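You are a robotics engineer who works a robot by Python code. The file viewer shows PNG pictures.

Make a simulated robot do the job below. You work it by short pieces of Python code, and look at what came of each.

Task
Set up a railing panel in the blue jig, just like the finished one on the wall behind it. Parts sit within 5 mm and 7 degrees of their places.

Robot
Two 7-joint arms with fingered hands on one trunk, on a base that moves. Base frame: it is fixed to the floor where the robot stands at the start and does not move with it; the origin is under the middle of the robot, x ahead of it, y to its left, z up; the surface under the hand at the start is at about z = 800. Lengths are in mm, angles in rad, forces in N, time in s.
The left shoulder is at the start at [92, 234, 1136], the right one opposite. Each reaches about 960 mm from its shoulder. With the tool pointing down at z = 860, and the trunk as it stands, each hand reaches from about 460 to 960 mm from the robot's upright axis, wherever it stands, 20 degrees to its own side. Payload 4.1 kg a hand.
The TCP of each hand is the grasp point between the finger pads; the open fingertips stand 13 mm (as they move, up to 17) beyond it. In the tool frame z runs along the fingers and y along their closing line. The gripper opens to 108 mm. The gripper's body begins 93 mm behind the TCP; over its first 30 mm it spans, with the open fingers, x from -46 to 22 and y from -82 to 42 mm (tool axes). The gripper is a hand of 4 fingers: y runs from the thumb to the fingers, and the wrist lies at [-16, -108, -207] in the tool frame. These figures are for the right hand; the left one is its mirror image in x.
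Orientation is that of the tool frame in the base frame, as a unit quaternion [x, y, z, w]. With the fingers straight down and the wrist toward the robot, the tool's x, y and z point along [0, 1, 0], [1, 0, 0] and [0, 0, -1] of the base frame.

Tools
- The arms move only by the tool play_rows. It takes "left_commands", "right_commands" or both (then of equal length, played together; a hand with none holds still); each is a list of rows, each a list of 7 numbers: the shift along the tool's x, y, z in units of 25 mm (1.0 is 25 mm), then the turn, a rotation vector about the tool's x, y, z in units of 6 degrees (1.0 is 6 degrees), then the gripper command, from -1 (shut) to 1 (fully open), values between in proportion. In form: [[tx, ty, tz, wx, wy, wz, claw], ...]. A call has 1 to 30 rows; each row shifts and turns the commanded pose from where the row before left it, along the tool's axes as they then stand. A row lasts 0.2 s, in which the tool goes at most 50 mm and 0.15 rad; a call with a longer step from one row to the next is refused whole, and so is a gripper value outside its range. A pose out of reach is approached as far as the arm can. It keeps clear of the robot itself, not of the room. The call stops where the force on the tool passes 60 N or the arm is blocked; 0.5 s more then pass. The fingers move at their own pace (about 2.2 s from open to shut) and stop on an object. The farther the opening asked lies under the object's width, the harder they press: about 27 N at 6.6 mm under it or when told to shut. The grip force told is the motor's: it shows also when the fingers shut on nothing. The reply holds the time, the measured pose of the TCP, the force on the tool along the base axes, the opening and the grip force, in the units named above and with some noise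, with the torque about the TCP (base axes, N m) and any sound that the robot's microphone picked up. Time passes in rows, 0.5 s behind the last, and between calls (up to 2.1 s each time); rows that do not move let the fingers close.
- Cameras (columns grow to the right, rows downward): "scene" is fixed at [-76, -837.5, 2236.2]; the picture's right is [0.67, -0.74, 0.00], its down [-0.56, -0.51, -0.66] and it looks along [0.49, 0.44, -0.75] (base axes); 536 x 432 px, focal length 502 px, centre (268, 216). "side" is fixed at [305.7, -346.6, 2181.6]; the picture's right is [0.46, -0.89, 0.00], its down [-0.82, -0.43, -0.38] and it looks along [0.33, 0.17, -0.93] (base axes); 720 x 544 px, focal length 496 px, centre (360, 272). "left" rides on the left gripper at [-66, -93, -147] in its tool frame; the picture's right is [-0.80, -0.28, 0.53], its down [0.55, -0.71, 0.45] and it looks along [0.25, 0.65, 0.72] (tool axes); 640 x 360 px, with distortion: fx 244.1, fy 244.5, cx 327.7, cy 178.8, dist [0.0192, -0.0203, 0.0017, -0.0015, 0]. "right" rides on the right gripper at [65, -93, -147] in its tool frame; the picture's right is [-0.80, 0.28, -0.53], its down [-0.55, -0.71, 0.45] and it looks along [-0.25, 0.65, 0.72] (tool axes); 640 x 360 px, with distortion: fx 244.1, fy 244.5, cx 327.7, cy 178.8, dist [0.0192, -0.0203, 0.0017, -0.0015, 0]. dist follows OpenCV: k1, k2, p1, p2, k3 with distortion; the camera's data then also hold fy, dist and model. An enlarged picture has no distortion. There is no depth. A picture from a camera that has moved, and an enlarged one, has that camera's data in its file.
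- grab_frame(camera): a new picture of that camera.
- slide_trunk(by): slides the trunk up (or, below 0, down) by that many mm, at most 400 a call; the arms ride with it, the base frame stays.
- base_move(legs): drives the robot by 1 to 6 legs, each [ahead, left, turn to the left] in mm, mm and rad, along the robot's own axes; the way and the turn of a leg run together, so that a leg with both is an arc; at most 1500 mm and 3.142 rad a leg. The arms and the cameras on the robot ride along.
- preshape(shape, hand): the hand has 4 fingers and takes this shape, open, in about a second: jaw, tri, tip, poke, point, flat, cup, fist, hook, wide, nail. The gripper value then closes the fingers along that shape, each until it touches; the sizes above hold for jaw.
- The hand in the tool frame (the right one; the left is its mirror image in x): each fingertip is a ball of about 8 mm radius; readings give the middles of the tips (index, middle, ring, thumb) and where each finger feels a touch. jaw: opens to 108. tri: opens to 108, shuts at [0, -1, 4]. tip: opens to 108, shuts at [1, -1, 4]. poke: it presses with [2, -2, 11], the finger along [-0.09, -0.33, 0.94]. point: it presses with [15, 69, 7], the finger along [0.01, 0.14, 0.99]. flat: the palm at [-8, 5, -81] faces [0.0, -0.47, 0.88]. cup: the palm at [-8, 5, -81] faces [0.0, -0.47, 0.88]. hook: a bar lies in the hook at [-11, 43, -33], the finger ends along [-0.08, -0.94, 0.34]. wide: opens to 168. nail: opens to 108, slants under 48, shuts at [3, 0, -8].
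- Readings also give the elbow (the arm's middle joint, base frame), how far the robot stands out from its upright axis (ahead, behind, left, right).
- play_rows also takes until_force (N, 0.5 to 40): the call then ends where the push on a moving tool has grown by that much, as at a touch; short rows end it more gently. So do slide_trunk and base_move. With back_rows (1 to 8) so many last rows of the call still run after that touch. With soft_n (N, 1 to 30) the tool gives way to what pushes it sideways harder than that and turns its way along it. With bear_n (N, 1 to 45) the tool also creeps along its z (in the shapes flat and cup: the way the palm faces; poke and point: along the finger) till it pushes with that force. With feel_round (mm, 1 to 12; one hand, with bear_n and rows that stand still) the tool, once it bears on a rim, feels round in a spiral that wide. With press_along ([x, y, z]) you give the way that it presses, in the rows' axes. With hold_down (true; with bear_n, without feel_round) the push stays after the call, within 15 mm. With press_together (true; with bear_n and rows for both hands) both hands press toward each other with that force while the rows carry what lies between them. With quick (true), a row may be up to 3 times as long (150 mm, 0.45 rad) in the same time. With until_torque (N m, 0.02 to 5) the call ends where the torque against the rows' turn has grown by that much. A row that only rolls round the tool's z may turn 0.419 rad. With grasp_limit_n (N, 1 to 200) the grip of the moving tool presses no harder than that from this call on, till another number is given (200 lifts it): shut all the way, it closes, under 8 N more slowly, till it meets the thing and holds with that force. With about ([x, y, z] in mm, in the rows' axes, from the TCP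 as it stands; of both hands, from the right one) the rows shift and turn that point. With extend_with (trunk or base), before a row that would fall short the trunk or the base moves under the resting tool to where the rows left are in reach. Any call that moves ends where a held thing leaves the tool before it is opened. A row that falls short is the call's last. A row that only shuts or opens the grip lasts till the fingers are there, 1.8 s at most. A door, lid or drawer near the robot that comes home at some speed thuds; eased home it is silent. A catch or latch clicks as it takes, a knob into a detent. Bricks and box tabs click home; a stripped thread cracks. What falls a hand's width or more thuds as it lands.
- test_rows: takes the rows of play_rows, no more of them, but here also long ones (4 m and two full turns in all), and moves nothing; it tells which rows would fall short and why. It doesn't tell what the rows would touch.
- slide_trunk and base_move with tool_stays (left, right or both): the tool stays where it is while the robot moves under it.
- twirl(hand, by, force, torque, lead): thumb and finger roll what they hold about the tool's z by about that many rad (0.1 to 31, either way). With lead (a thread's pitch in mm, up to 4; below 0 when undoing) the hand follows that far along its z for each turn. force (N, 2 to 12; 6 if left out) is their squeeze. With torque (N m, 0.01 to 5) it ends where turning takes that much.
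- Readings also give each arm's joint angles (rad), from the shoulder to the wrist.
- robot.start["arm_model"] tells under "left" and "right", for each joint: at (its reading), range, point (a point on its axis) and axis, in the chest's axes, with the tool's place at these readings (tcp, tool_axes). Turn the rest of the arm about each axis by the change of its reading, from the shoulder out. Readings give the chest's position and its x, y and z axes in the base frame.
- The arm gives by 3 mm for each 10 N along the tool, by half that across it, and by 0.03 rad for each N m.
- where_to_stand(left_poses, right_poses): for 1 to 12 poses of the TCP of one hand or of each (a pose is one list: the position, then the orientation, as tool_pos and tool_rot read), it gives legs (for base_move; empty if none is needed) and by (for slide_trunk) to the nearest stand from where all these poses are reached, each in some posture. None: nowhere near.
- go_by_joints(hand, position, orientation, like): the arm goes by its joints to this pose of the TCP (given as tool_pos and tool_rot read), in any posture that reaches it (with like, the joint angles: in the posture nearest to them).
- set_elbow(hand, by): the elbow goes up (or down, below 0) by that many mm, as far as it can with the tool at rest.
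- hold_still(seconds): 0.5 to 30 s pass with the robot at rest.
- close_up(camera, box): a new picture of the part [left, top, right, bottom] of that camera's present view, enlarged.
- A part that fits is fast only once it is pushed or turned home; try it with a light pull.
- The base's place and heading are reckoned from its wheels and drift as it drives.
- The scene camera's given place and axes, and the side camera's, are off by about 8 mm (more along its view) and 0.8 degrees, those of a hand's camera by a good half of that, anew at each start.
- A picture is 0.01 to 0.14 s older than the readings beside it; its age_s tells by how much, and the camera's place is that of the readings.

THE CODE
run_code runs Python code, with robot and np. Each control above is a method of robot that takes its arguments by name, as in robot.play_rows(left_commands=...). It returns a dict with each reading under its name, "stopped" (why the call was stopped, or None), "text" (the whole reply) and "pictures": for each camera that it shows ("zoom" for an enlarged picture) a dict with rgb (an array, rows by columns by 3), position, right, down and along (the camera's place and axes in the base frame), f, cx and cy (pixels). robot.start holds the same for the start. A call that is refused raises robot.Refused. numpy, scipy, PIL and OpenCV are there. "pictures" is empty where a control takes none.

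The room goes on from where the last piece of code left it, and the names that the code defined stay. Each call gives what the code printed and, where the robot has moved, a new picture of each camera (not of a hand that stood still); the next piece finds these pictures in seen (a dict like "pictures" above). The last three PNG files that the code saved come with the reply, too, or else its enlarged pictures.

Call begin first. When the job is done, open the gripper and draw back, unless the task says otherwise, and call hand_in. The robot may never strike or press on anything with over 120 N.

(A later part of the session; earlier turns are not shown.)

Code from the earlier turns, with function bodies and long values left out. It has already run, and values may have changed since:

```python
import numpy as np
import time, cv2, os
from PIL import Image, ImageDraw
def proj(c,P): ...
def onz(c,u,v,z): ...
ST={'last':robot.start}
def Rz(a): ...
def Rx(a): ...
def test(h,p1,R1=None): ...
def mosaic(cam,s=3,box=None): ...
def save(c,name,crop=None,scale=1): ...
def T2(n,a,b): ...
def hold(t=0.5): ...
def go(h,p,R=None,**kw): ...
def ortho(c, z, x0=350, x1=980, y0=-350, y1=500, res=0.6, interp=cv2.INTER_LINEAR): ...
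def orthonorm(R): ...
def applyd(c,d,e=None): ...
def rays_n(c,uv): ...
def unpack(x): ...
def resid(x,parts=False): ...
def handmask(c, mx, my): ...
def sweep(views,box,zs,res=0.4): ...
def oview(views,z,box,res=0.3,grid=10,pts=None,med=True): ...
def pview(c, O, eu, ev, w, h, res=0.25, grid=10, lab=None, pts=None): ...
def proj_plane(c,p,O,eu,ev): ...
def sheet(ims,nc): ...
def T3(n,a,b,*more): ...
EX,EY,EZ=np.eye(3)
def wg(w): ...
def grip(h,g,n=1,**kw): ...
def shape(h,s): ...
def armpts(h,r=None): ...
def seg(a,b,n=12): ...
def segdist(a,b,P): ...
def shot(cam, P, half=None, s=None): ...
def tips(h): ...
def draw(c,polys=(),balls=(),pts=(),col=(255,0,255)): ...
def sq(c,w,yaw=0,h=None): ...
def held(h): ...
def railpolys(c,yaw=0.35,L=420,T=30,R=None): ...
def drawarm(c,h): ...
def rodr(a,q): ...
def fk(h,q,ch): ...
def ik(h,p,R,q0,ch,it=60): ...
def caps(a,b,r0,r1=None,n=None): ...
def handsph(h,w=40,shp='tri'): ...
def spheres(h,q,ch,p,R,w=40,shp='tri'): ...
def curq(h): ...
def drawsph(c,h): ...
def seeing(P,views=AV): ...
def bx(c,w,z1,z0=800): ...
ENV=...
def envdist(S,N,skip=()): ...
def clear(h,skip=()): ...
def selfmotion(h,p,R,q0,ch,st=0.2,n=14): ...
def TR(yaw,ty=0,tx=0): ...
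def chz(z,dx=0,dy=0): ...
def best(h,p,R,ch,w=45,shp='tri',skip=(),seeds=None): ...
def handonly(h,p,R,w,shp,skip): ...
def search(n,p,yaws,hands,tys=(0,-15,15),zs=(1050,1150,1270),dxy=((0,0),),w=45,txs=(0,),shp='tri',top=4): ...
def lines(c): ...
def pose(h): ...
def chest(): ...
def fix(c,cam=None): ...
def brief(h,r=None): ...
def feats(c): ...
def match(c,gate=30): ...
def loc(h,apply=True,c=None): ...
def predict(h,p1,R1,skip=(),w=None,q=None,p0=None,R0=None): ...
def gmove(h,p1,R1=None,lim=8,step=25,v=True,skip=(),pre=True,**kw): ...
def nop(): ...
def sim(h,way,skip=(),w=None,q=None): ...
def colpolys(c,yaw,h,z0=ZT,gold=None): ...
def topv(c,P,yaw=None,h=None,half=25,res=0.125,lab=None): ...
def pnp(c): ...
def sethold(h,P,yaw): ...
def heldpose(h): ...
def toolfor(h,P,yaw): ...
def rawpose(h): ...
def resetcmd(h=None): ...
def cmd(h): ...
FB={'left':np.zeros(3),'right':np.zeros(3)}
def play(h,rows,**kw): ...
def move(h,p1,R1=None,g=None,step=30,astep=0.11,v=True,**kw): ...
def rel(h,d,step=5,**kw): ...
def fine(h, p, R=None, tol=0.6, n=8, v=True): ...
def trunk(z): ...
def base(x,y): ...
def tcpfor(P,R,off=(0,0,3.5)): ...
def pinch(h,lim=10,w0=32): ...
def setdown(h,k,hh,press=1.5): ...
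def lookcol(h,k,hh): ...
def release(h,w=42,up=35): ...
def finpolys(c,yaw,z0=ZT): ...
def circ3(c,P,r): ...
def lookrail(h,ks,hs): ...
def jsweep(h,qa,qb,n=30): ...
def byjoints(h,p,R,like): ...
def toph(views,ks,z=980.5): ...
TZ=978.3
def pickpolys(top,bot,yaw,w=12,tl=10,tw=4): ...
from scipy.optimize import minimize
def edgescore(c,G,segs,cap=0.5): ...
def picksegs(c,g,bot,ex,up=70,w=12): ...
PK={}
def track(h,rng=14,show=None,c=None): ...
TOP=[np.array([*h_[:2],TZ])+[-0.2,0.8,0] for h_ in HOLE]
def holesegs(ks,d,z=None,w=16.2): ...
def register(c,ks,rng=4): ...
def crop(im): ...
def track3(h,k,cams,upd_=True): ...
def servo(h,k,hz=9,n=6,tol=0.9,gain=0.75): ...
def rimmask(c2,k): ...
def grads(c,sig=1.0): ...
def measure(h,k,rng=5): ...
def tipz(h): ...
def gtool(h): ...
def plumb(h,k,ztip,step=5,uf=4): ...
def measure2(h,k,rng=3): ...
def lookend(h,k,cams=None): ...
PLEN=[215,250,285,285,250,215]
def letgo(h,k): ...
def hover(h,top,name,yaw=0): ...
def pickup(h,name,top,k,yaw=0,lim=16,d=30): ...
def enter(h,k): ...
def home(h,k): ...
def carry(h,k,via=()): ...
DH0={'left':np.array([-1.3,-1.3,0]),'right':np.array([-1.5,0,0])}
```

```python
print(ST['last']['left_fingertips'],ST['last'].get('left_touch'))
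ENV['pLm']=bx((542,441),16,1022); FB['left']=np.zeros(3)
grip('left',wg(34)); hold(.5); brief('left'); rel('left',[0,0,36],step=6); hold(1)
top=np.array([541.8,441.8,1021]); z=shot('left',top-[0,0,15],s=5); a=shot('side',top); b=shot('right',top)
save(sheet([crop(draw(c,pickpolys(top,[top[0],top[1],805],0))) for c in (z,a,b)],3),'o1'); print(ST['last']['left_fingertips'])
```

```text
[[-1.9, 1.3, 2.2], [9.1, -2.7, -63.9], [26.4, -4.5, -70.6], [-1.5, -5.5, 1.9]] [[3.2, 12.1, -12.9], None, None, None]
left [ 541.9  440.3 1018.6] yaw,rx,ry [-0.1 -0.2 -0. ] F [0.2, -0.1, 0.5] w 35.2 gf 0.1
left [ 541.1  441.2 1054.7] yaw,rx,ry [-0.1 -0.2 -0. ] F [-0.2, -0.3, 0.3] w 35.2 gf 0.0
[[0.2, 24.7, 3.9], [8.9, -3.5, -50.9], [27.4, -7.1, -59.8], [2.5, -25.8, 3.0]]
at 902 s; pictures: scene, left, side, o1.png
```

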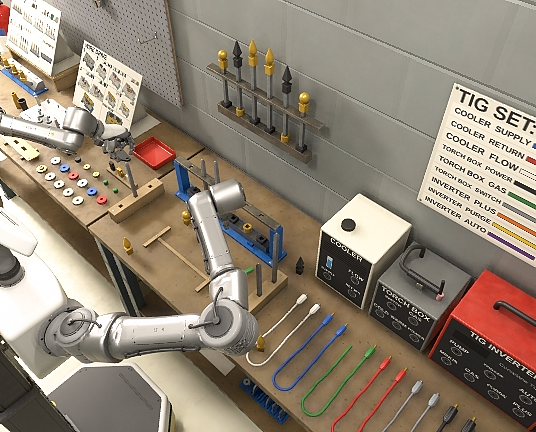

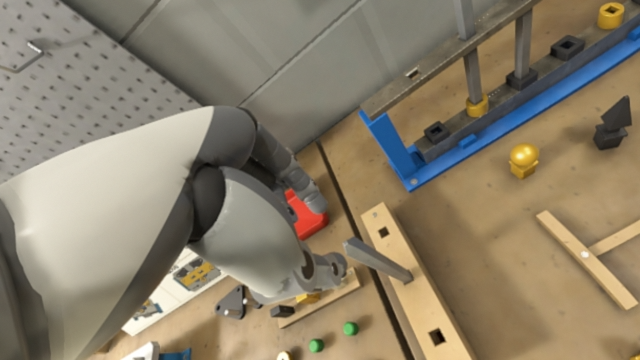

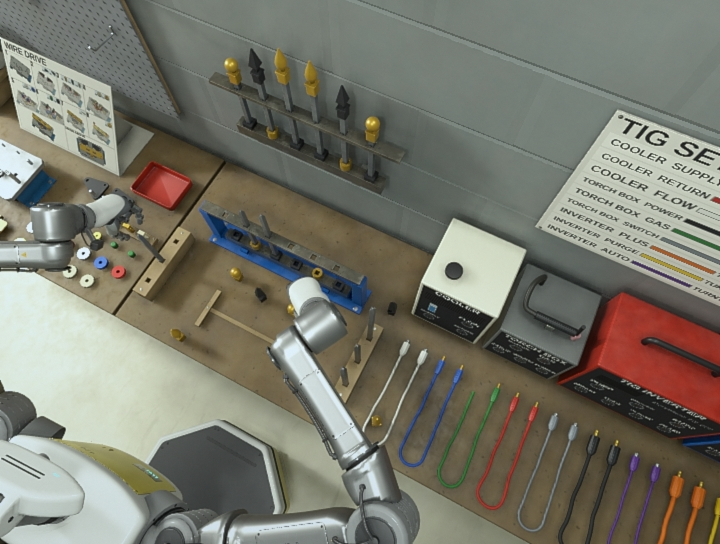

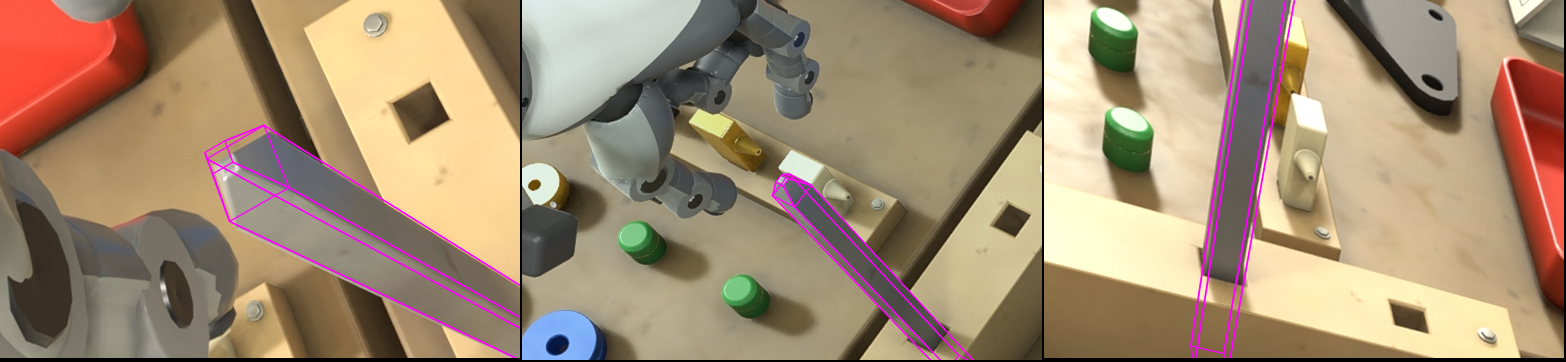

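```python
def pickup(h,name,top,k,yaw=0,lim=16,d=30):
    R=TR(yaw); G=np.array([top[0],top[1],top[2]-d])+R@[1.4 if h=='left' else -0.6,0,0]
    grip(h,wg(28))
    gmove(h,G+[0,0,d+25],R,step=10,v=False,skip=(name,)); fine(h,G+[0,0,d+25],R,tol=1,n=3,v=False)
    r=move(h,G,R,step=5,until_force=3,v=False); assert not r['stopped']; fine(h,G,R,tol=.6,n=8,v=False); print(clear(h,(name,)))
    grip(h,wg(16),grasp_limit_n=6); grip(h,-1,2,grasp_limit_n=6); r=hold(1); print(r.get(h+'_touch'),r[h+'_width'])
    grip(h,-1,2,grasp_limit_n=lim); r=hold(1); brief(h); t=r.get(h+'_touch'); print(t,r[h+'_mean force'])
    assert t and t[0] is not None and t[3] is not None and t[0][1]-t[3][1]>9 and abs(t[0][2]-t[3][2])<5,'bad pinch'
    del ENV[name]
    p,Rm=pose(h); gt=gtool(h); L=PLEN[k]-(top[2]-(p+Rm@gt)[2]); PK[h]=dict(L=L,bot=gt+[0,-3,L],yaw=0.,dh=np.zeros(3)); print('L',L)
    for dz in (10,25,35):
        r=rel(h,[0,0,dz],step=4,v=False,until_force=10); assert not r['stopped']
    r=hold(1); FB[h]=np.array(r[h+'_mean force']); print('F',FB[h],r[h+'_touch'])
pickup('left','pLm',[541.3,441.3,1021],0,d=23)
z=shot('left',pose('left')[0],s=6); save(z['rgb'],'o1')
```

```text
(135.4, 'hand', 'rackL')
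[[-1.1, 6.2, 4.4], None, None, [0.4, -5.7, 2.5]] 7.3
left [541.7 440.9 997.1] yaw,rx,ry [-0.2 -0.3 -0. ] F [0.1, -5.5, -0.1] w 2.3 gf 13.8
[[4.1, 12.2, -13.3], None, None, None] [-0.21, -2.99, 0.29]
Traceback (most recent call last):
  File "code103", line 15, in <module>
    pickup('left','pLm',[541.3,441.3,1021],0,d=23)
    ~~~~~~^^^^^^^^^^^^^^^^^^^^^^^^^^^^^^^^^^^^^^^^
  File "code103", line 9, in pickup
    assert t and t[0] is not None and t[3] is not None and t[0][1]-t[3][1]>9 and abs(t[0][2]-t[3][2])<5,'bad pinch'
           ^^^^^^^^^^^^^^^^^^^^^^^^^^^^^^^^^^^^^^^^^^^^^^^^^^^^^^^^^^^^^^^^^^^^^^^^^^^^^^^^^^^^^^^^^^^^
AssertionError: bad pinch
at 912 s; pictures: scene, left, side
```

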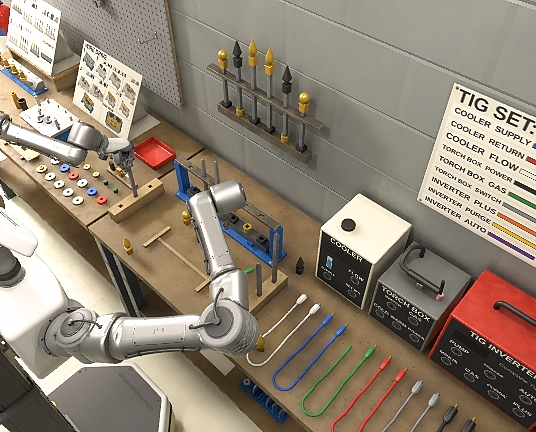

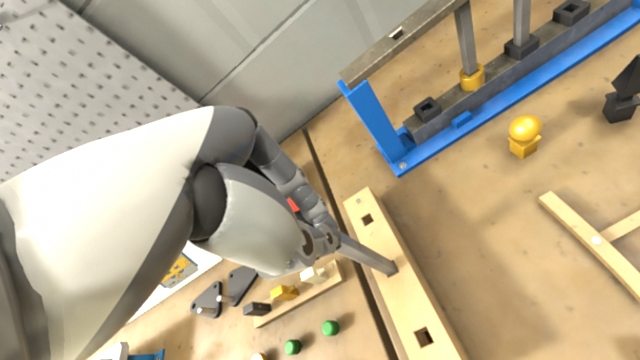

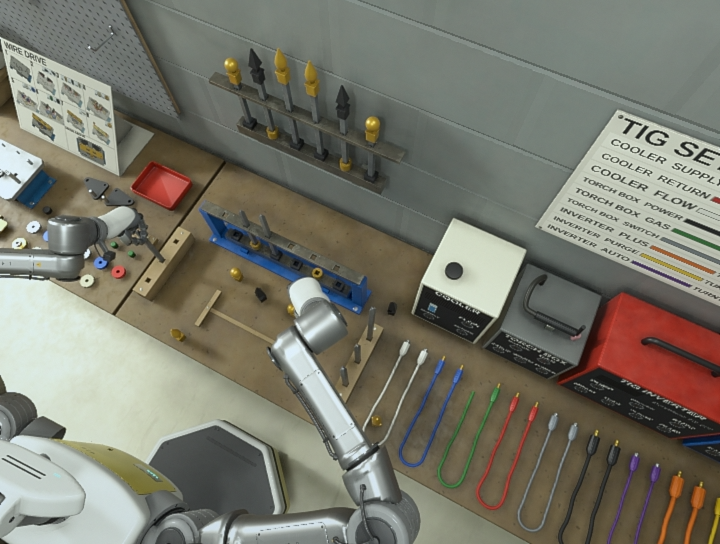

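```python
p,R=pose('left'); print(ST['last']['left_fingertips'],cmd('left')[0])
z=shot('left',p,s=6); a=shot('side',p); b=shot('scene',p)
ua=proj(a,p).astype(int); ub=proj(b,p).astype(int)
save(sheet([draw(z,[],tips('left')),cv2.resize(a['rgb'][ua[1]-90:ua[1]+90,ua[0]-90:ua[0]+90],None,fx=3,fy=3,interpolation=cv2.INTER_CUBIC),cv2.resize(b['rgb'][ub[1]-67:ub[1]+67,ub[0]-67:ub[0]+67],None,fx=4,fy=4,interpolation=cv2.INTER_CUBIC)],3),'o1')
```

```text
[[-3.3, 1.7, 1.9], [9.5, -2.8, -63.3], [26.8, -4.5, -71.5], [-1.2, -7.4, 1.6]] [541.153 442.733 998.121]
at 912 s; pictures: o1.png
```

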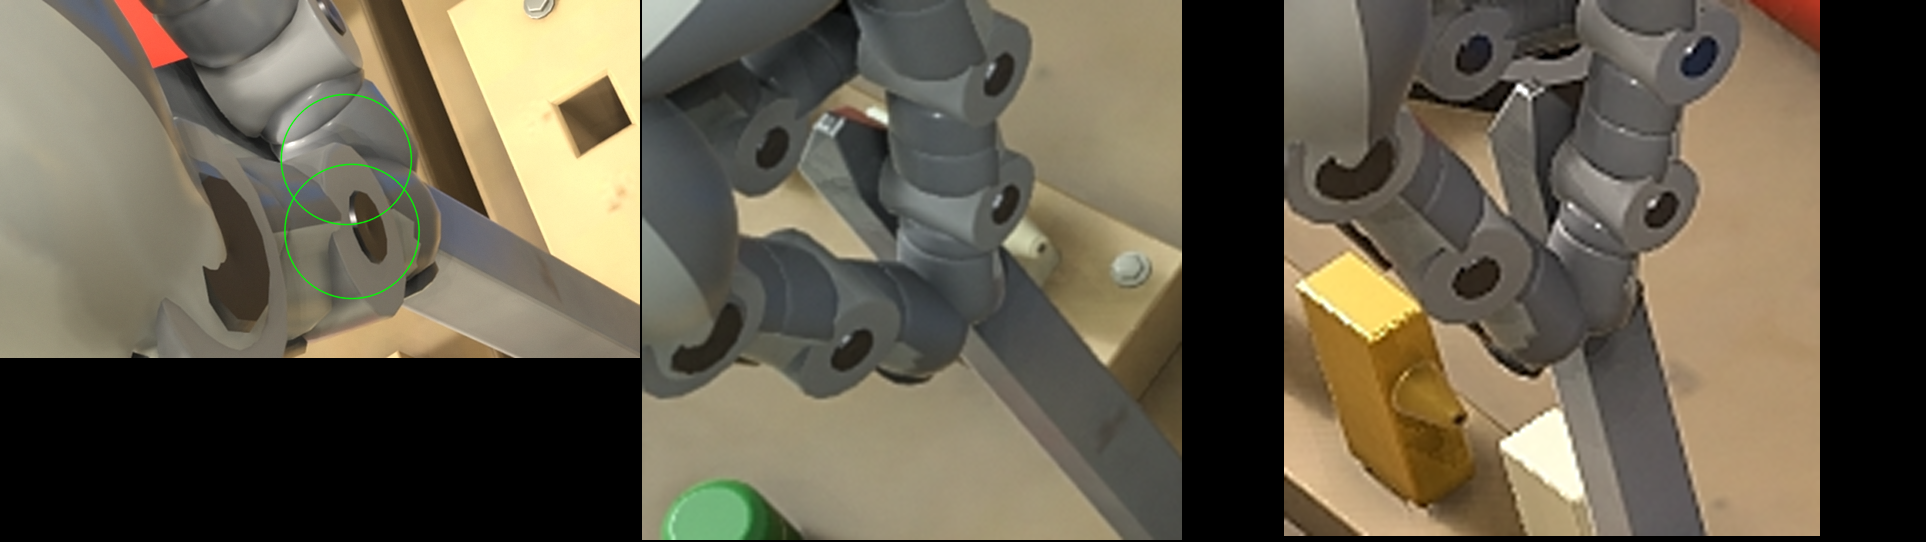

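```python
grip('left',wg(34)); hold(.5); rel('left',[0,0,62],step=8,v=False)
shape('left','tri'); grip('left',wg(28)); hold(.5)
top=np.array([541.5,441.5,1021]); z=shot('left',top-[0,0,15],s=6)
im=draw(z,pickpolys(top,[top[0],top[1],805],0))
R=TR(0); G=top+[0,-0.3,-23]
move('left',G+[0,0,45],R,step=8,v=False); r=move('left',G,R,step=5,until_force=3,v=False); fine('left',G,R,tol=.6)
grip('left',wg(16),grasp_limit_n=6); grip('left',-1,2,grasp_limit_n=6); r=hold(1); print(r.get('left_touch'),r['left_fingertips'],r['left_width'],r['left_mean force'])
grip('left',-1,2,grasp_limit_n=12); r=hold(2); print(r.get('left_touch'),r['left_fingertips'],r['left_width'],r['left_mean force'])
p,R=pose('left'); z=shot('left',p,s=6); a=shot('side',p); ua=proj(a,p).astype(int)
save(sheet([im,z['rgb'],cv2.resize(a['rgb'][ua[1]-90:ua[1]+90,ua[0]-90:ua[0]+90],None,fx=2,fy=2,interpolation=cv2.INTER_CUBIC)],3),'o1')
```

```text
left [540.7 441.3 996.8] yaw,rx,ry [-0.   0.2  0.2] F [0.5, 0.0, 0.4] w 26.1 gf 0.3
[[-4.8, 5.7, 5.0], [7.9, 5.8, 3.7], None, [0.1, -6.9, 2.3]] [[-8.6, 9.8, 5.1], [9.0, 10.7, 3.9], [26.8, -6.4, -68.2], [-0.4, -13.5, 2.7]] 8.8 [-0.04, 0.0, -0.06]
[[-4.6, 4.8, 4.9], [6.9, 5.9, 4.4], None, [0.1, -5.0, 3.7]] [[-8.4, 6.1, 5.0], [8.5, 10.8, 3.8], [26.8, -4.6, -70.8], [-1.7, -10.3, 2.5]] 3.9 [-0.6, -0.67, 0.0]
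at 935 s; pictures: scene, side, o1.png
```

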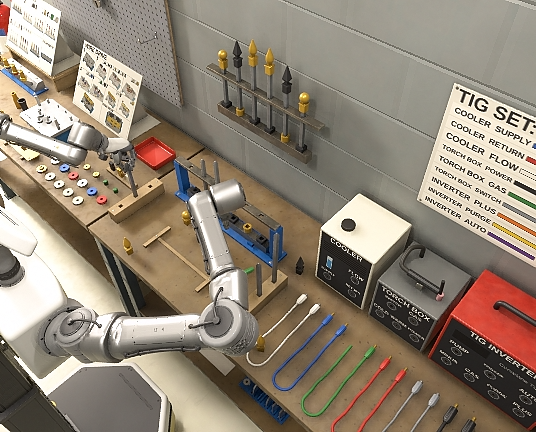

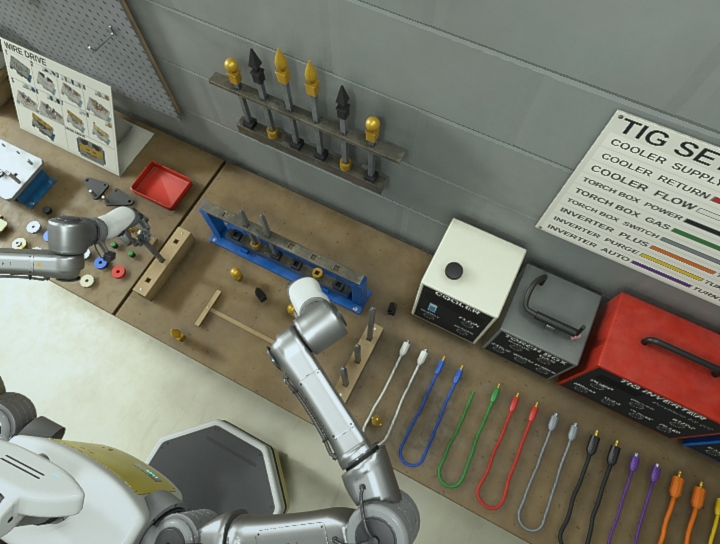

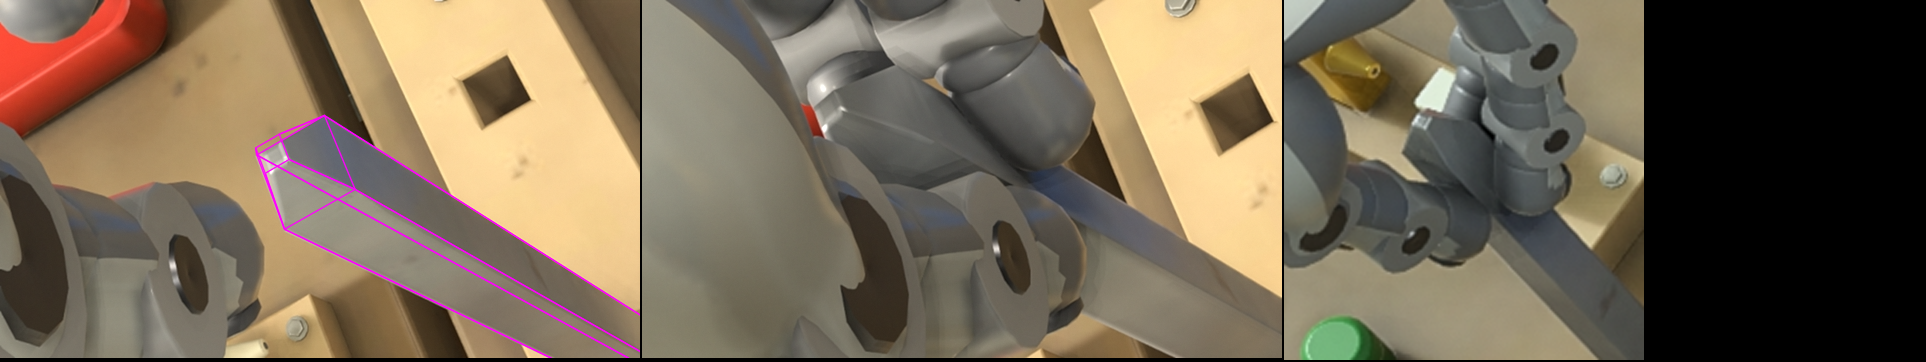

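```python
def gtool(h):
    t=ST['last'][h+'_touch']; f=[np.array(x) for x in t[:3] if x is not None]; return (np.mean(f,0)+np.array(t[3]))/2
p,Rm=pose('left'); gt=gtool('left'); L=215-(1021-(p+Rm@gt)[2]); PK['left']=dict(L=L,bot=gt+[0,0,L],yaw=0.,dh=np.zeros(3)); print(L,gt)
rel('left',[0,0,20],step=3,until_force=10)
for i in range(4): r=hold(3); print(r.get('left_touch'),r['left_fingertips'][:2],r['left_fingertips'][3],r['left_mean force'])
nop()
```

```text
186.6267833207295 [0.625 0.175 4.175]
left [ 541.6  442.  1015.8] yaw,rx,ry [-0.2  0.1  0.1] F [-0.3, -0.5, -6.6] w 4.0 gf 12.2
[[-2.8, 5.3, 4.5], [8.3, 6.6, 3.8], None, [-0.9, -4.7, 2.8]] [[-8.4, 6.1, 5.0], [9.9, 10.9, 3.8]] [-1.7, -10.3, 2.5] [-0.04, -0.83, -6.0]
[[-3.1, 5.1, 4.1], [8.9, 5.8, 4.0], None, [-0.5, -5.4, 3.7]] [[-8.4, 6.1, 5.0], [9.9, 10.9, 3.8]] [-0.8, -11.3, 3.3] [-0.12, -1.02, -5.64]
[[-3.1, 5.3, 3.7], [8.1, 5.8, 4.3], None, [0.1, -5.0, 2.7]] [[-8.4, 6.1, 5.0], [9.9, 10.9, 3.8]] [-0.8, -11.3, 3.3] [0.01, -1.08, -5.61]
[[-2.5, 5.0, 3.3], [8.5, 5.8, 4.0], None, [0.1, -4.9, 3.4]] [[-8.4, 6.1, 5.0], [9.9, 10.9, 3.8]] [-0.8, -11.3, 3.3] [0.04, -0.92, -5.64]
at 948 s; pictures: scene, left, side
```

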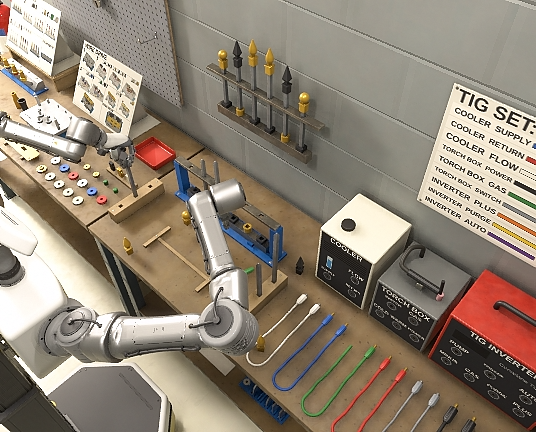

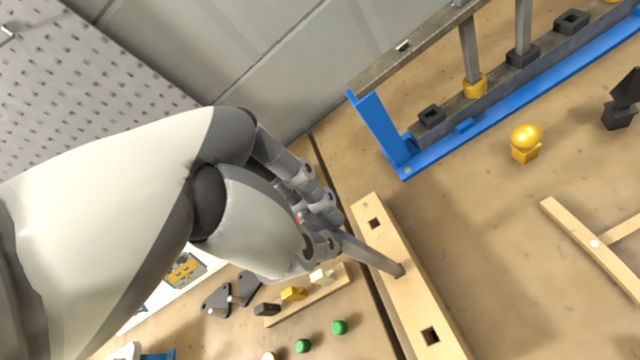

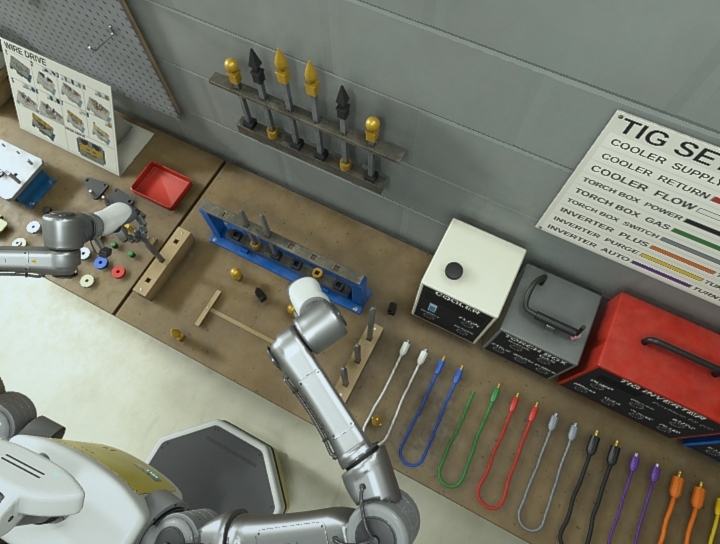

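```python
r=rel('left',[0,-2,12],step=3,until_force=10); r=rel('left',[0,0,30],step=3,until_force=10)
del ENV['pLm']
for i in range(2):
    r=hold(3); print(r.get('left_touch'),r['left_mean force']); g,bw,yw=track('left',14)
FB['left']=np.array(r['left_mean force']); p,R=pose('left'); z=shot('left',p,s=5)
save(sheet([PK['left']['im'],draw(z,pickpolys(g+(g-bw)/np.linalg.norm(g-bw)*(215-PK['left']['L']),bw,yw))],2),'o1')
```

```text
left [ 542.1  439.8 1028.4] yaw,rx,ry [-0.2  0.1  0.1] F [0.1, 0.1, -7.2] w 4.4 gf 12.0
left [ 542.3  439.5 1060.2] yaw,rx,ry [-0.   0.1  0.1] F [-0.1, -0.1, -2.2] w 4.6 gf 12.0
[[-3.4, 4.5, 4.4], [7.1, 6.2, 2.3], None, [1.2, -4.6, 2.7]] [0.02, -0.15, -2.38]
  tip tool [ -3.1  -7.3 189.5] world [534.5 436.6 870.5] lean [2.95 1.38] yaw 1.4 score 1.45
[[-3.0, 4.4, 3.9], [8.3, 5.8, 4.1], None, [0.6, -5.2, 3.3]] [0.09, 0.01, -2.37]
  tip tool [ -2.9  -7.3 190.1] world [534.6 436.9 869.9] lean [2.83 1.42] yaw 0.5 score 1.74
at 958 s; pictures: scene, left, side, o1.png
```

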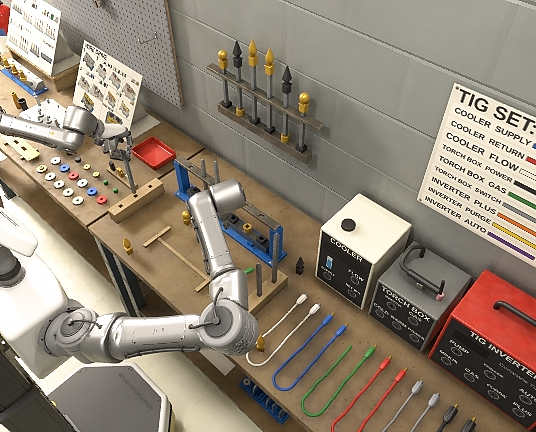

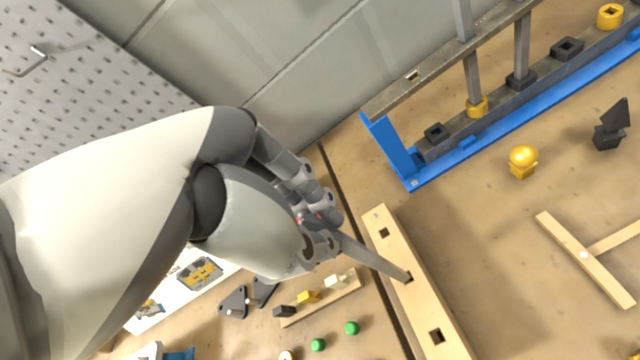

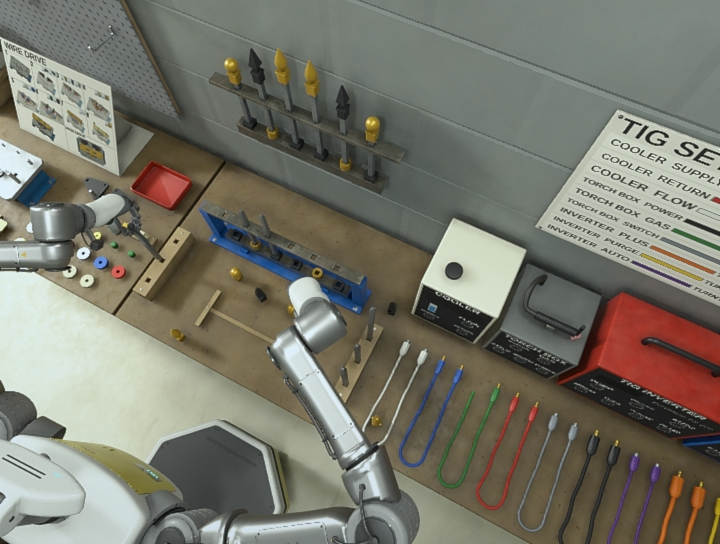

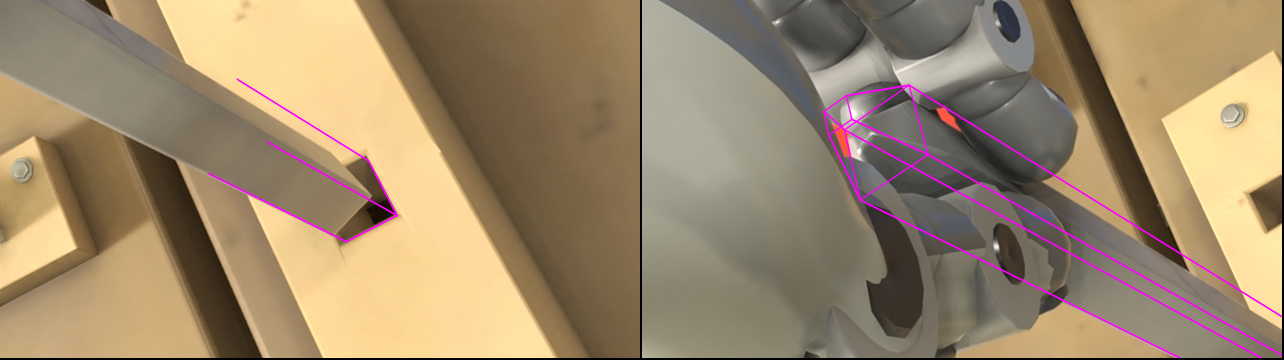

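```python
def trackyaw(h,rng=12,yaws=range(-40,46,5)):
    s=PK[h]; p,R=pose(h); gt=gtool(h); g=p+R@gt; c=shot(h,p+R@s['bot']+[0,0,25],s=6); G=grads(c,2.0); res=[]
    for y in yaws:
        for i in np.arange(-rng,rng+.1,1.5):
            for j in np.arange(-rng,rng+.1,1.5):
                d=s['bot']+[i,j,0]-gt; b=gt+d*s['L']/np.linalg.norm(d)
                res.append((edgescore(c,G,picksegs(c,g,p+R@b,R@Rz(y)@EY),.3),y,b))
    res.sort(key=lambda x:-x[0]); print([(round(r[0],2),r[1]) for r in res[:5]]); s['yaw']=float(res[0][1]); s['bot']=res[0][2]
    g,bw,yw=track(h,2,c=c); s['yaw']+=s['dyaw']; return track(h,1,c=c)
def track(h,rng=14,show=None,c=None):
    s=PK[h]; p,R=pose(h); gt=gtool(h); g=p+R@gt; b0=p+R@s['bot']
    if c is None: c=shot(h,b0+[0,0,25],s=6)
    def mk(x):
        d=s['bot']+np.array([x[0],x[1],0])-gt; b=gt+d*s['L']/np.linalg.norm(d)
        return p+R@b,R@Rz(s['yaw']+(x[2] if len(x)>2 else 0))@EY,b
    G=grads(c,2.2); best_=max((edgescore(c,G,picksegs(c,g,*mk((i,j))[:2]),.3),i,j) for i in np.arange(-rng,rng+.1,1.) for j in np.arange(-rng,rng+.1,1.))
    G=grads(c,1.0); f=lambda x:-edgescore(c,G,picksegs(c,g,*mk(x)[:2]))+0.001*x[2]**2
    x0=np.array([best_[1],best_[2],0.]); o=minimize(f,x0,method='Nelder-Mead',options=dict(initial_simplex=np.vstack([x0,x0+np.diag([.7,.7,3])]),xatol=.03,fatol=1e-4))
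    bw,ex,b=mk(o.x); s['bot']=b; s['dyaw']=o.x[2]; s['c']=c
    u=(g-bw)/np.linalg.norm(g-bw); yw=np.degrees(np.arctan2(ex[1],ex[0]))
    print('  tip tool',b.round(1),'world',bw.round(1),'lean',np.degrees(u[:2]).round(2),'yaw %.1f'%yw,'score %.2f'%-o.fun)
    s['im']=draw(c,[np.array(x[:2]) for x in picksegs(c,g,bw,ex)]); s['w']=(g,bw,yw)
    return g,bw,yw
rel('left',[0,0,15],step=4,v=False); gmove('left',[545,365,1078],TR(0),step=6,v=False); r=hold(3); print(r['left_touch'])
g,bw,yw=trackyaw('left'); p,R=pose('left'); z=shot('left',p,s=5)
save(sheet([PK['left']['im'],draw(z,pickpolys(g+(g-bw)/np.linalg.norm(g-bw)*(215-PK['left']['L']),bw,yw))],2),'o1')
```

```text
[[-3.4, 4.5, 2.6], [7.4, 5.7, 4.8], None, [1.0, -5.5, 3.0]]
[(np.float64(1.67), -40), (np.float64(1.64), -40), (np.float64(1.61), -40), (np.float64(1.53), -40), (np.float64(1.46), -40)]
  tip tool [  7.1   1.2 189.9] world [546.4 373.9 887. ] lean [-0.27 -1.9 ] yaw 41.0 score 1.66
  tip tool [  8.1   2.3 189.8] world [547.5 374.8 887.1] lean [-0.61 -2.18] yaw 41.1 score 1.66
at 966 s; pictures: scene, left, side, o1.png
```

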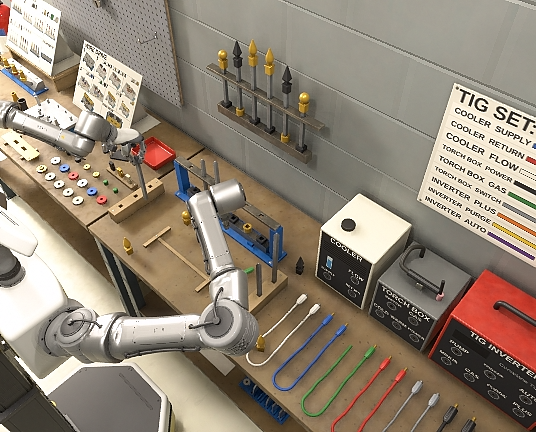

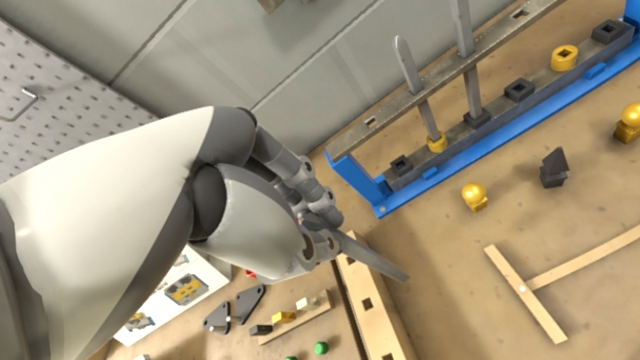

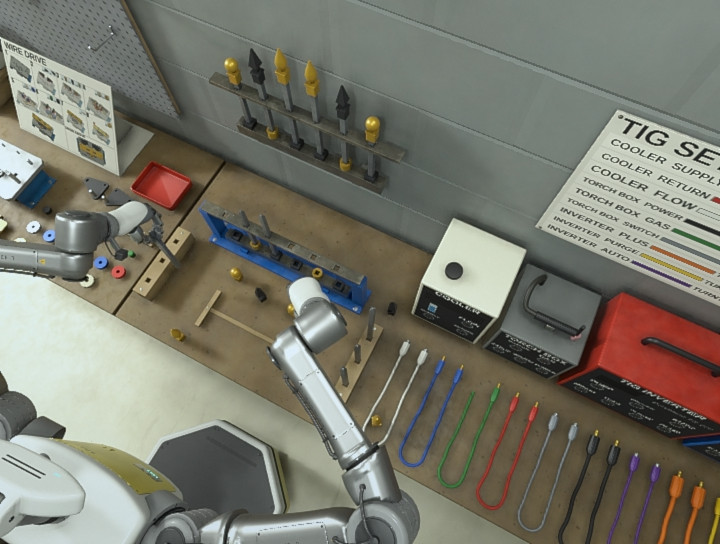

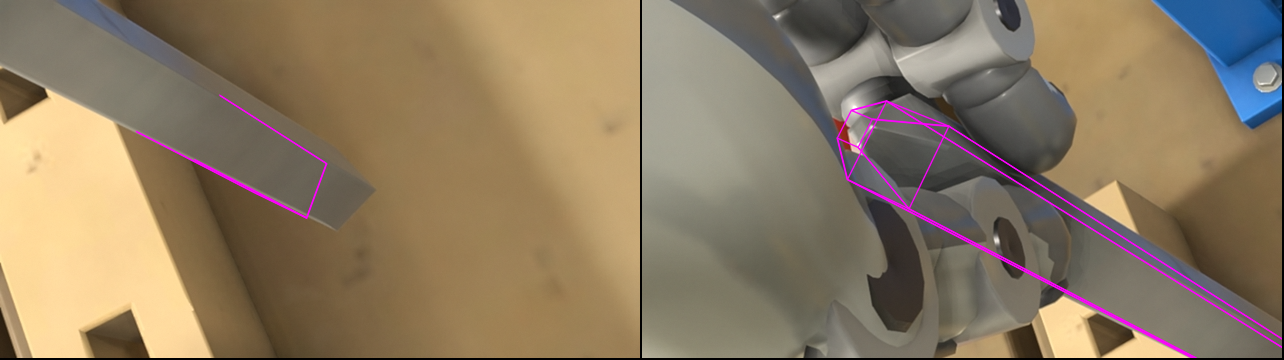

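```python
def seed(h,c,A,B):
    # A,B: pixels of the bottom corners of the face that looks at the camera
    s=PK[h]; p,R=pose(h); gt=gtool(h); zb=(p+R@gt)[2]-s['L']; a_=onz(c,*A,zb); b_=onz(c,*B,zb); d=a_-b_; n=np.array([d[1],-d[0],0]); n/=np.linalg.norm(n)
    if n@(a_-c['position'])<0: n=-n
    bw=(a_+b_)/2+6*n; nt=R.T@n; s['yaw']=float(np.degrees(np.arctan2(-nt[0],nt[1]))); s['bot']=R.T@(bw-p); print('edge',np.linalg.norm(d),'yaw tool',s['yaw'],s['bot'])
seed('left',PK['left']['c'],(336,231),(375,189))
g,bw,yw=track('left',1,c=PK['left']['c']); PK['left']['yaw']+=PK['left']['dyaw']; im=PK['left']['im']
a=shot('side',bw); save(sheet([im,crop(draw(a,[np.array(x[:2]) for x in picksegs(a,g,bw,Rz(yw)@EX,50)]))],2),'o1')
```

```text
edge 12.049308618541554 yaw tool -18.68966818042648 [  0.365  -3.453 189.984]
  tip tool [  0.1  -3.5 189.9] world [541.7 366.8 887. ] lean [1.16 0.28] yaw 18.0 score 1.71
at 966 s; pictures: o1.png
```

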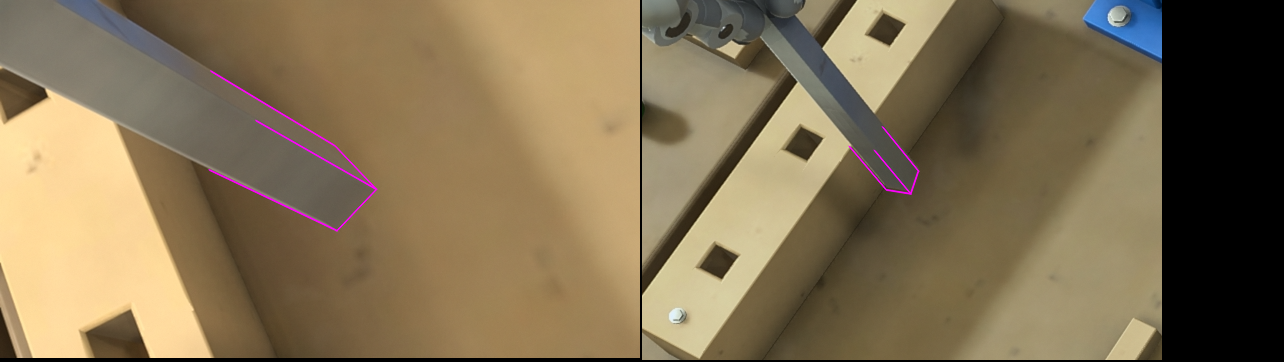

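```python
def carry(h,k,via=(),hy=.33):
    zt_=TZ+PK[h]['L']+3; p,R=cmd(h); gmove(h,[p[0],p[1],zt_+40],R,step=10,v=False)
    for w_ in via: gmove(h,[*w_,zt_+40],TR(hy),step=12,v=False)
    gmove(h,[TOP[k][0]+22,TOP[k][1],zt_+40],TR(hy),step=10,astep=.04,v=False); r=hold(4); print(r[h+'_touch'])
    g,bw,yw=track(h,6); PK[h]['yaw']+=PK[h]['dyaw']; im0=crop(PK[h]['im'])
    p,R=cmd(h); pm,Rm=pose(h); e=bw-TOP[k]-[0,0,9]-DH0[h]
    move(h,p-e,Rz(np.clip(.33-yw,-6,6)*0.8)@R,step=3,v=False); hold(4)
    e,u,yw=measure(h,k,4); save(sheet([im0,crop(PK[h]['im'])],2),'o1'); return e
e=carry('left',0,hy=-17.7)
```

```text
[[-2.8, 4.2, 3.8], [7.0, 6.0, 4.4], None, [1.4, -5.3, 3.0]]
  tip tool [  3.   -4.9 190.1] world [ 733.   298.5 1016.7] lean [ 1.17 -0.62] yaw 2.3 score 1.86
Traceback (most recent call last):
  File "code90", line 14, in measure
    c=shot(h,b0+[0,0,8],s=5); c2,d,ks=register(c,[k-1,k+1,k-2,k+2],5); s['dh']=np.r_[d,0]
                                      ~~~~~~~~^^^^^^^^^^^^^^^^^^^^^^^
  File "code87", line 15, in register
    b=max((edgescore(c,G,segs((i,j)),.8),i,j) for i in np.arange(-rng,rng+.1,.5) for j in np.arange(-rng,rng+.1,.5))
  File "code87", line 15, in <genexpr>
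    b=max((edgescore(c,G,segs((i,j)),.8),i,j) for i in np.arange(-rng,rng+.1,.5) for j in np.arange(-rng,rng+.1,.5))
                         ~~~~^^^^^^^
  File "code87", line 12, in segs
    S=holesegs(ks,d); y0=min(TOP[k][1] for k in ks)-10; y1=max(TOP[k][1] for k in ks)+10
                         ~~~^^^^^^^^^^^^^^^^^^^^^^^
ValueError: min() iterable argument is empty
at 986 s; pictures: scene, left, side, 1580_zoom.png, 1584_zoom.png
```

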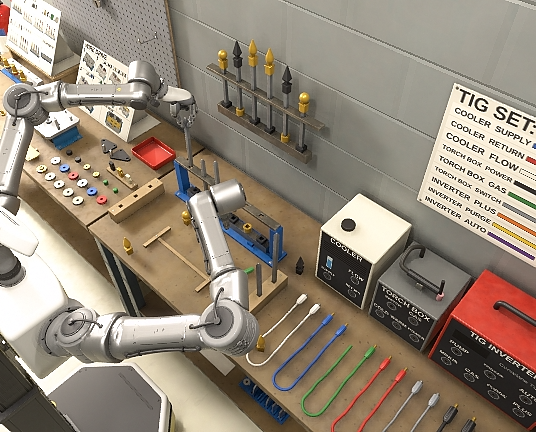

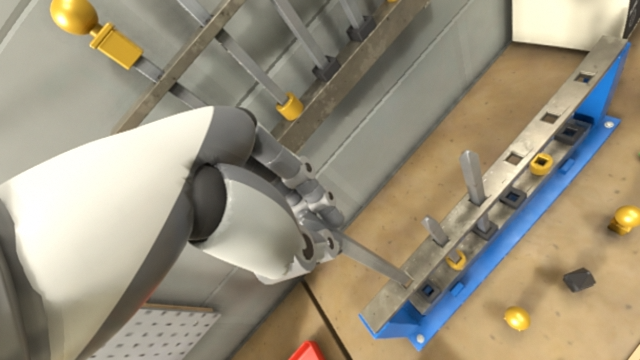

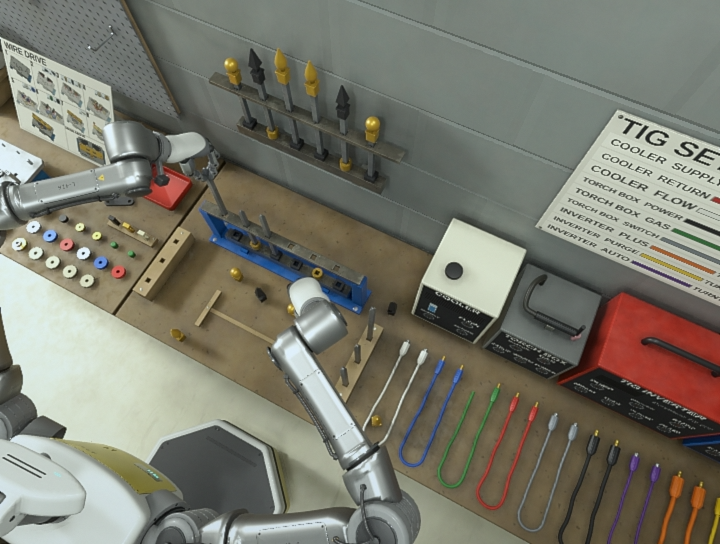

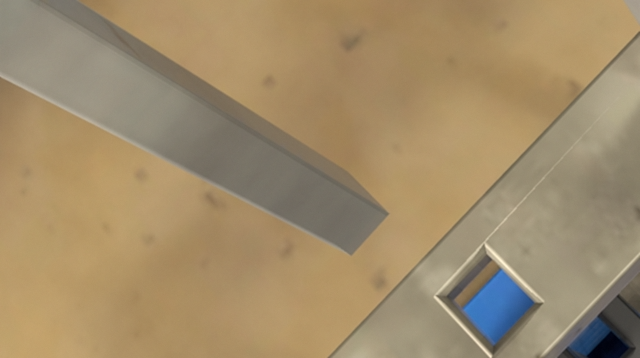

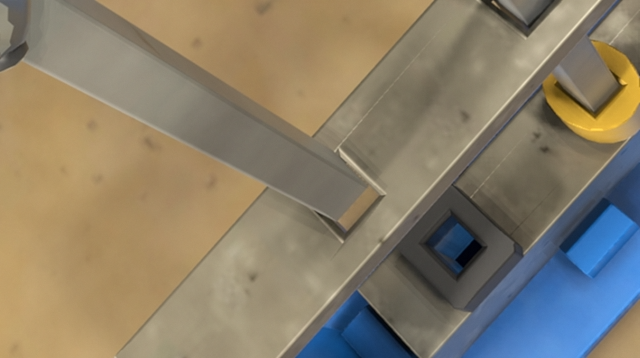

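```python
_reg=register
def register(c,ks,rng=4):
    k=(ks[0]+ks[1])//2; return _reg(c,list(ks)+[k],rng)
if servo('left',0,hz=8,n=4,tol=1.1):
    Image.open('o1.png').save('o2.png'); enter('left',0)
```

```text
tip tool [  5.1  -0.9 190.3] world [716.4 294.1 988.3] lean [-0.02 -1.  ] yaw 0.8 score 1.29
     off [-1.6 -0.1] tip-hole [ 4.87  0.26 10.03]
  tip tool [  7.2   2.3 190.1] world [715.8 294.  987. ] lean [-1.2  -1.41] yaw 0.2 score 1.29
     off [-1.1 -1.1] tip-hole [3.8  1.14 8.67]
  tip tool [  8.2   5.8 190.1] world [715.4 293.4 987.2] lean [-2.41 -1.29] yaw -3.4 score 1.21
     off [-1.5 -0.8] tip-hole [3.83 0.26 8.86]
  tip tool [  7.8   3.1 189.9] world [710.7 293.6 986.1] lean [-1.48 -1.49] yaw 0.1 score 1.17
     off [-2.  -2.1] tip-hole [-0.4   1.72  7.85]
at 1001 s; pictures: scene, left, side, o1.png
```

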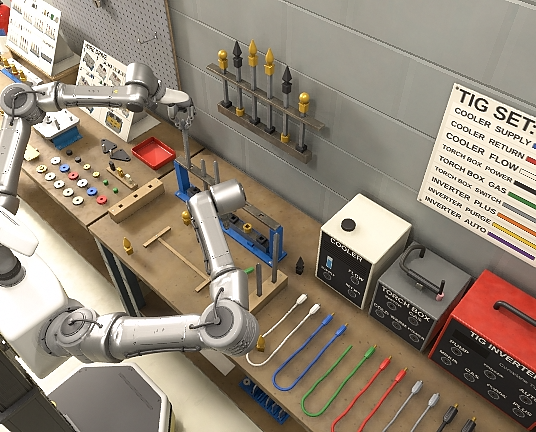

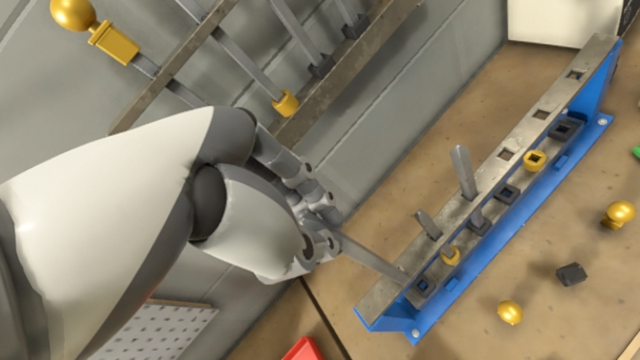

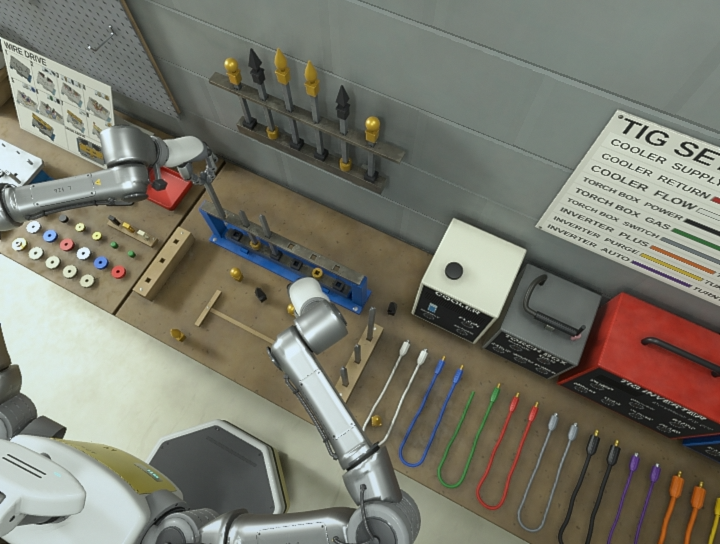

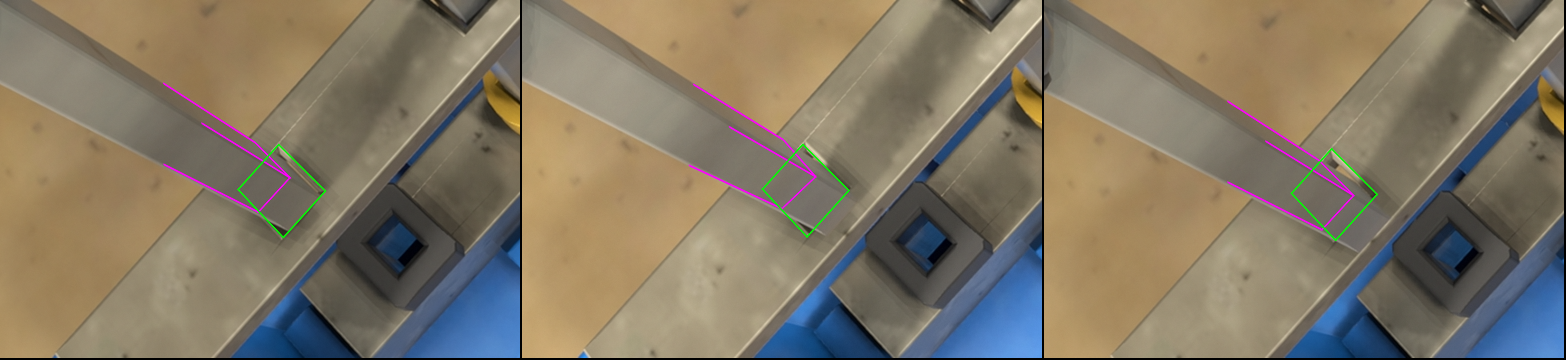

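```python
def eyeball(h,k,cams=None):
    s=PK[h]; p,R=pose(h); b0=p+R@s['bot']; ims=[]
    for cam in cams or (h,'side'):
        c=shot(cam,TOP[k],s=6); c2,d,ks=register(c,[k-1,k+1,k-2,k+2],4)
        if cam==h: s['dh']=np.r_[d,0]; e=b0-s['dh']-TOP[k]; print('off',d.round(1),'predicted tip-hole',e.round(1))
        ims.append(topv(c2,TOP[k],.33,None,18,0.1,cam))
        im=pview(c2,[TOP[k][0],TOP[k][1],b0[2]],-EY,EX,36,36,0.1,5,'tip'); im=np.clip((im.astype(np.float32)-np.median(im))*2+128,0,255).astype(np.uint8)
        for u,v in((120,120),(240,120),(120,240),(240,240)): cv2.drawMarker(im,(u,v),(0,255,0),cv2.MARKER_CROSS,9,1)
        ims.append(im)
    save(sheet(ims,4),'o1'); return e
PK['left']['bot']=np.array([3,-4.9,190.1])
e=eyeball('left',0); rel('left',-(e-[0,0,7]),step=1.5); hold(3.5); e=eyeball('left',0)
```

```text
off [-2. -2.] predicted tip-hole [-9.5 -0.3  7.6]
left [ 714.8  287.2 1175.4] yaw,rx,ry [-19.2   0.    0. ] F [-0.7, 0.0, -1.6] w 4.8 gf 11.3
off [-1.8 -1.1] predicted tip-hole [-0.2 -1.2  7.2]
at 1006 s; pictures: scene, left, side, o1.png
```

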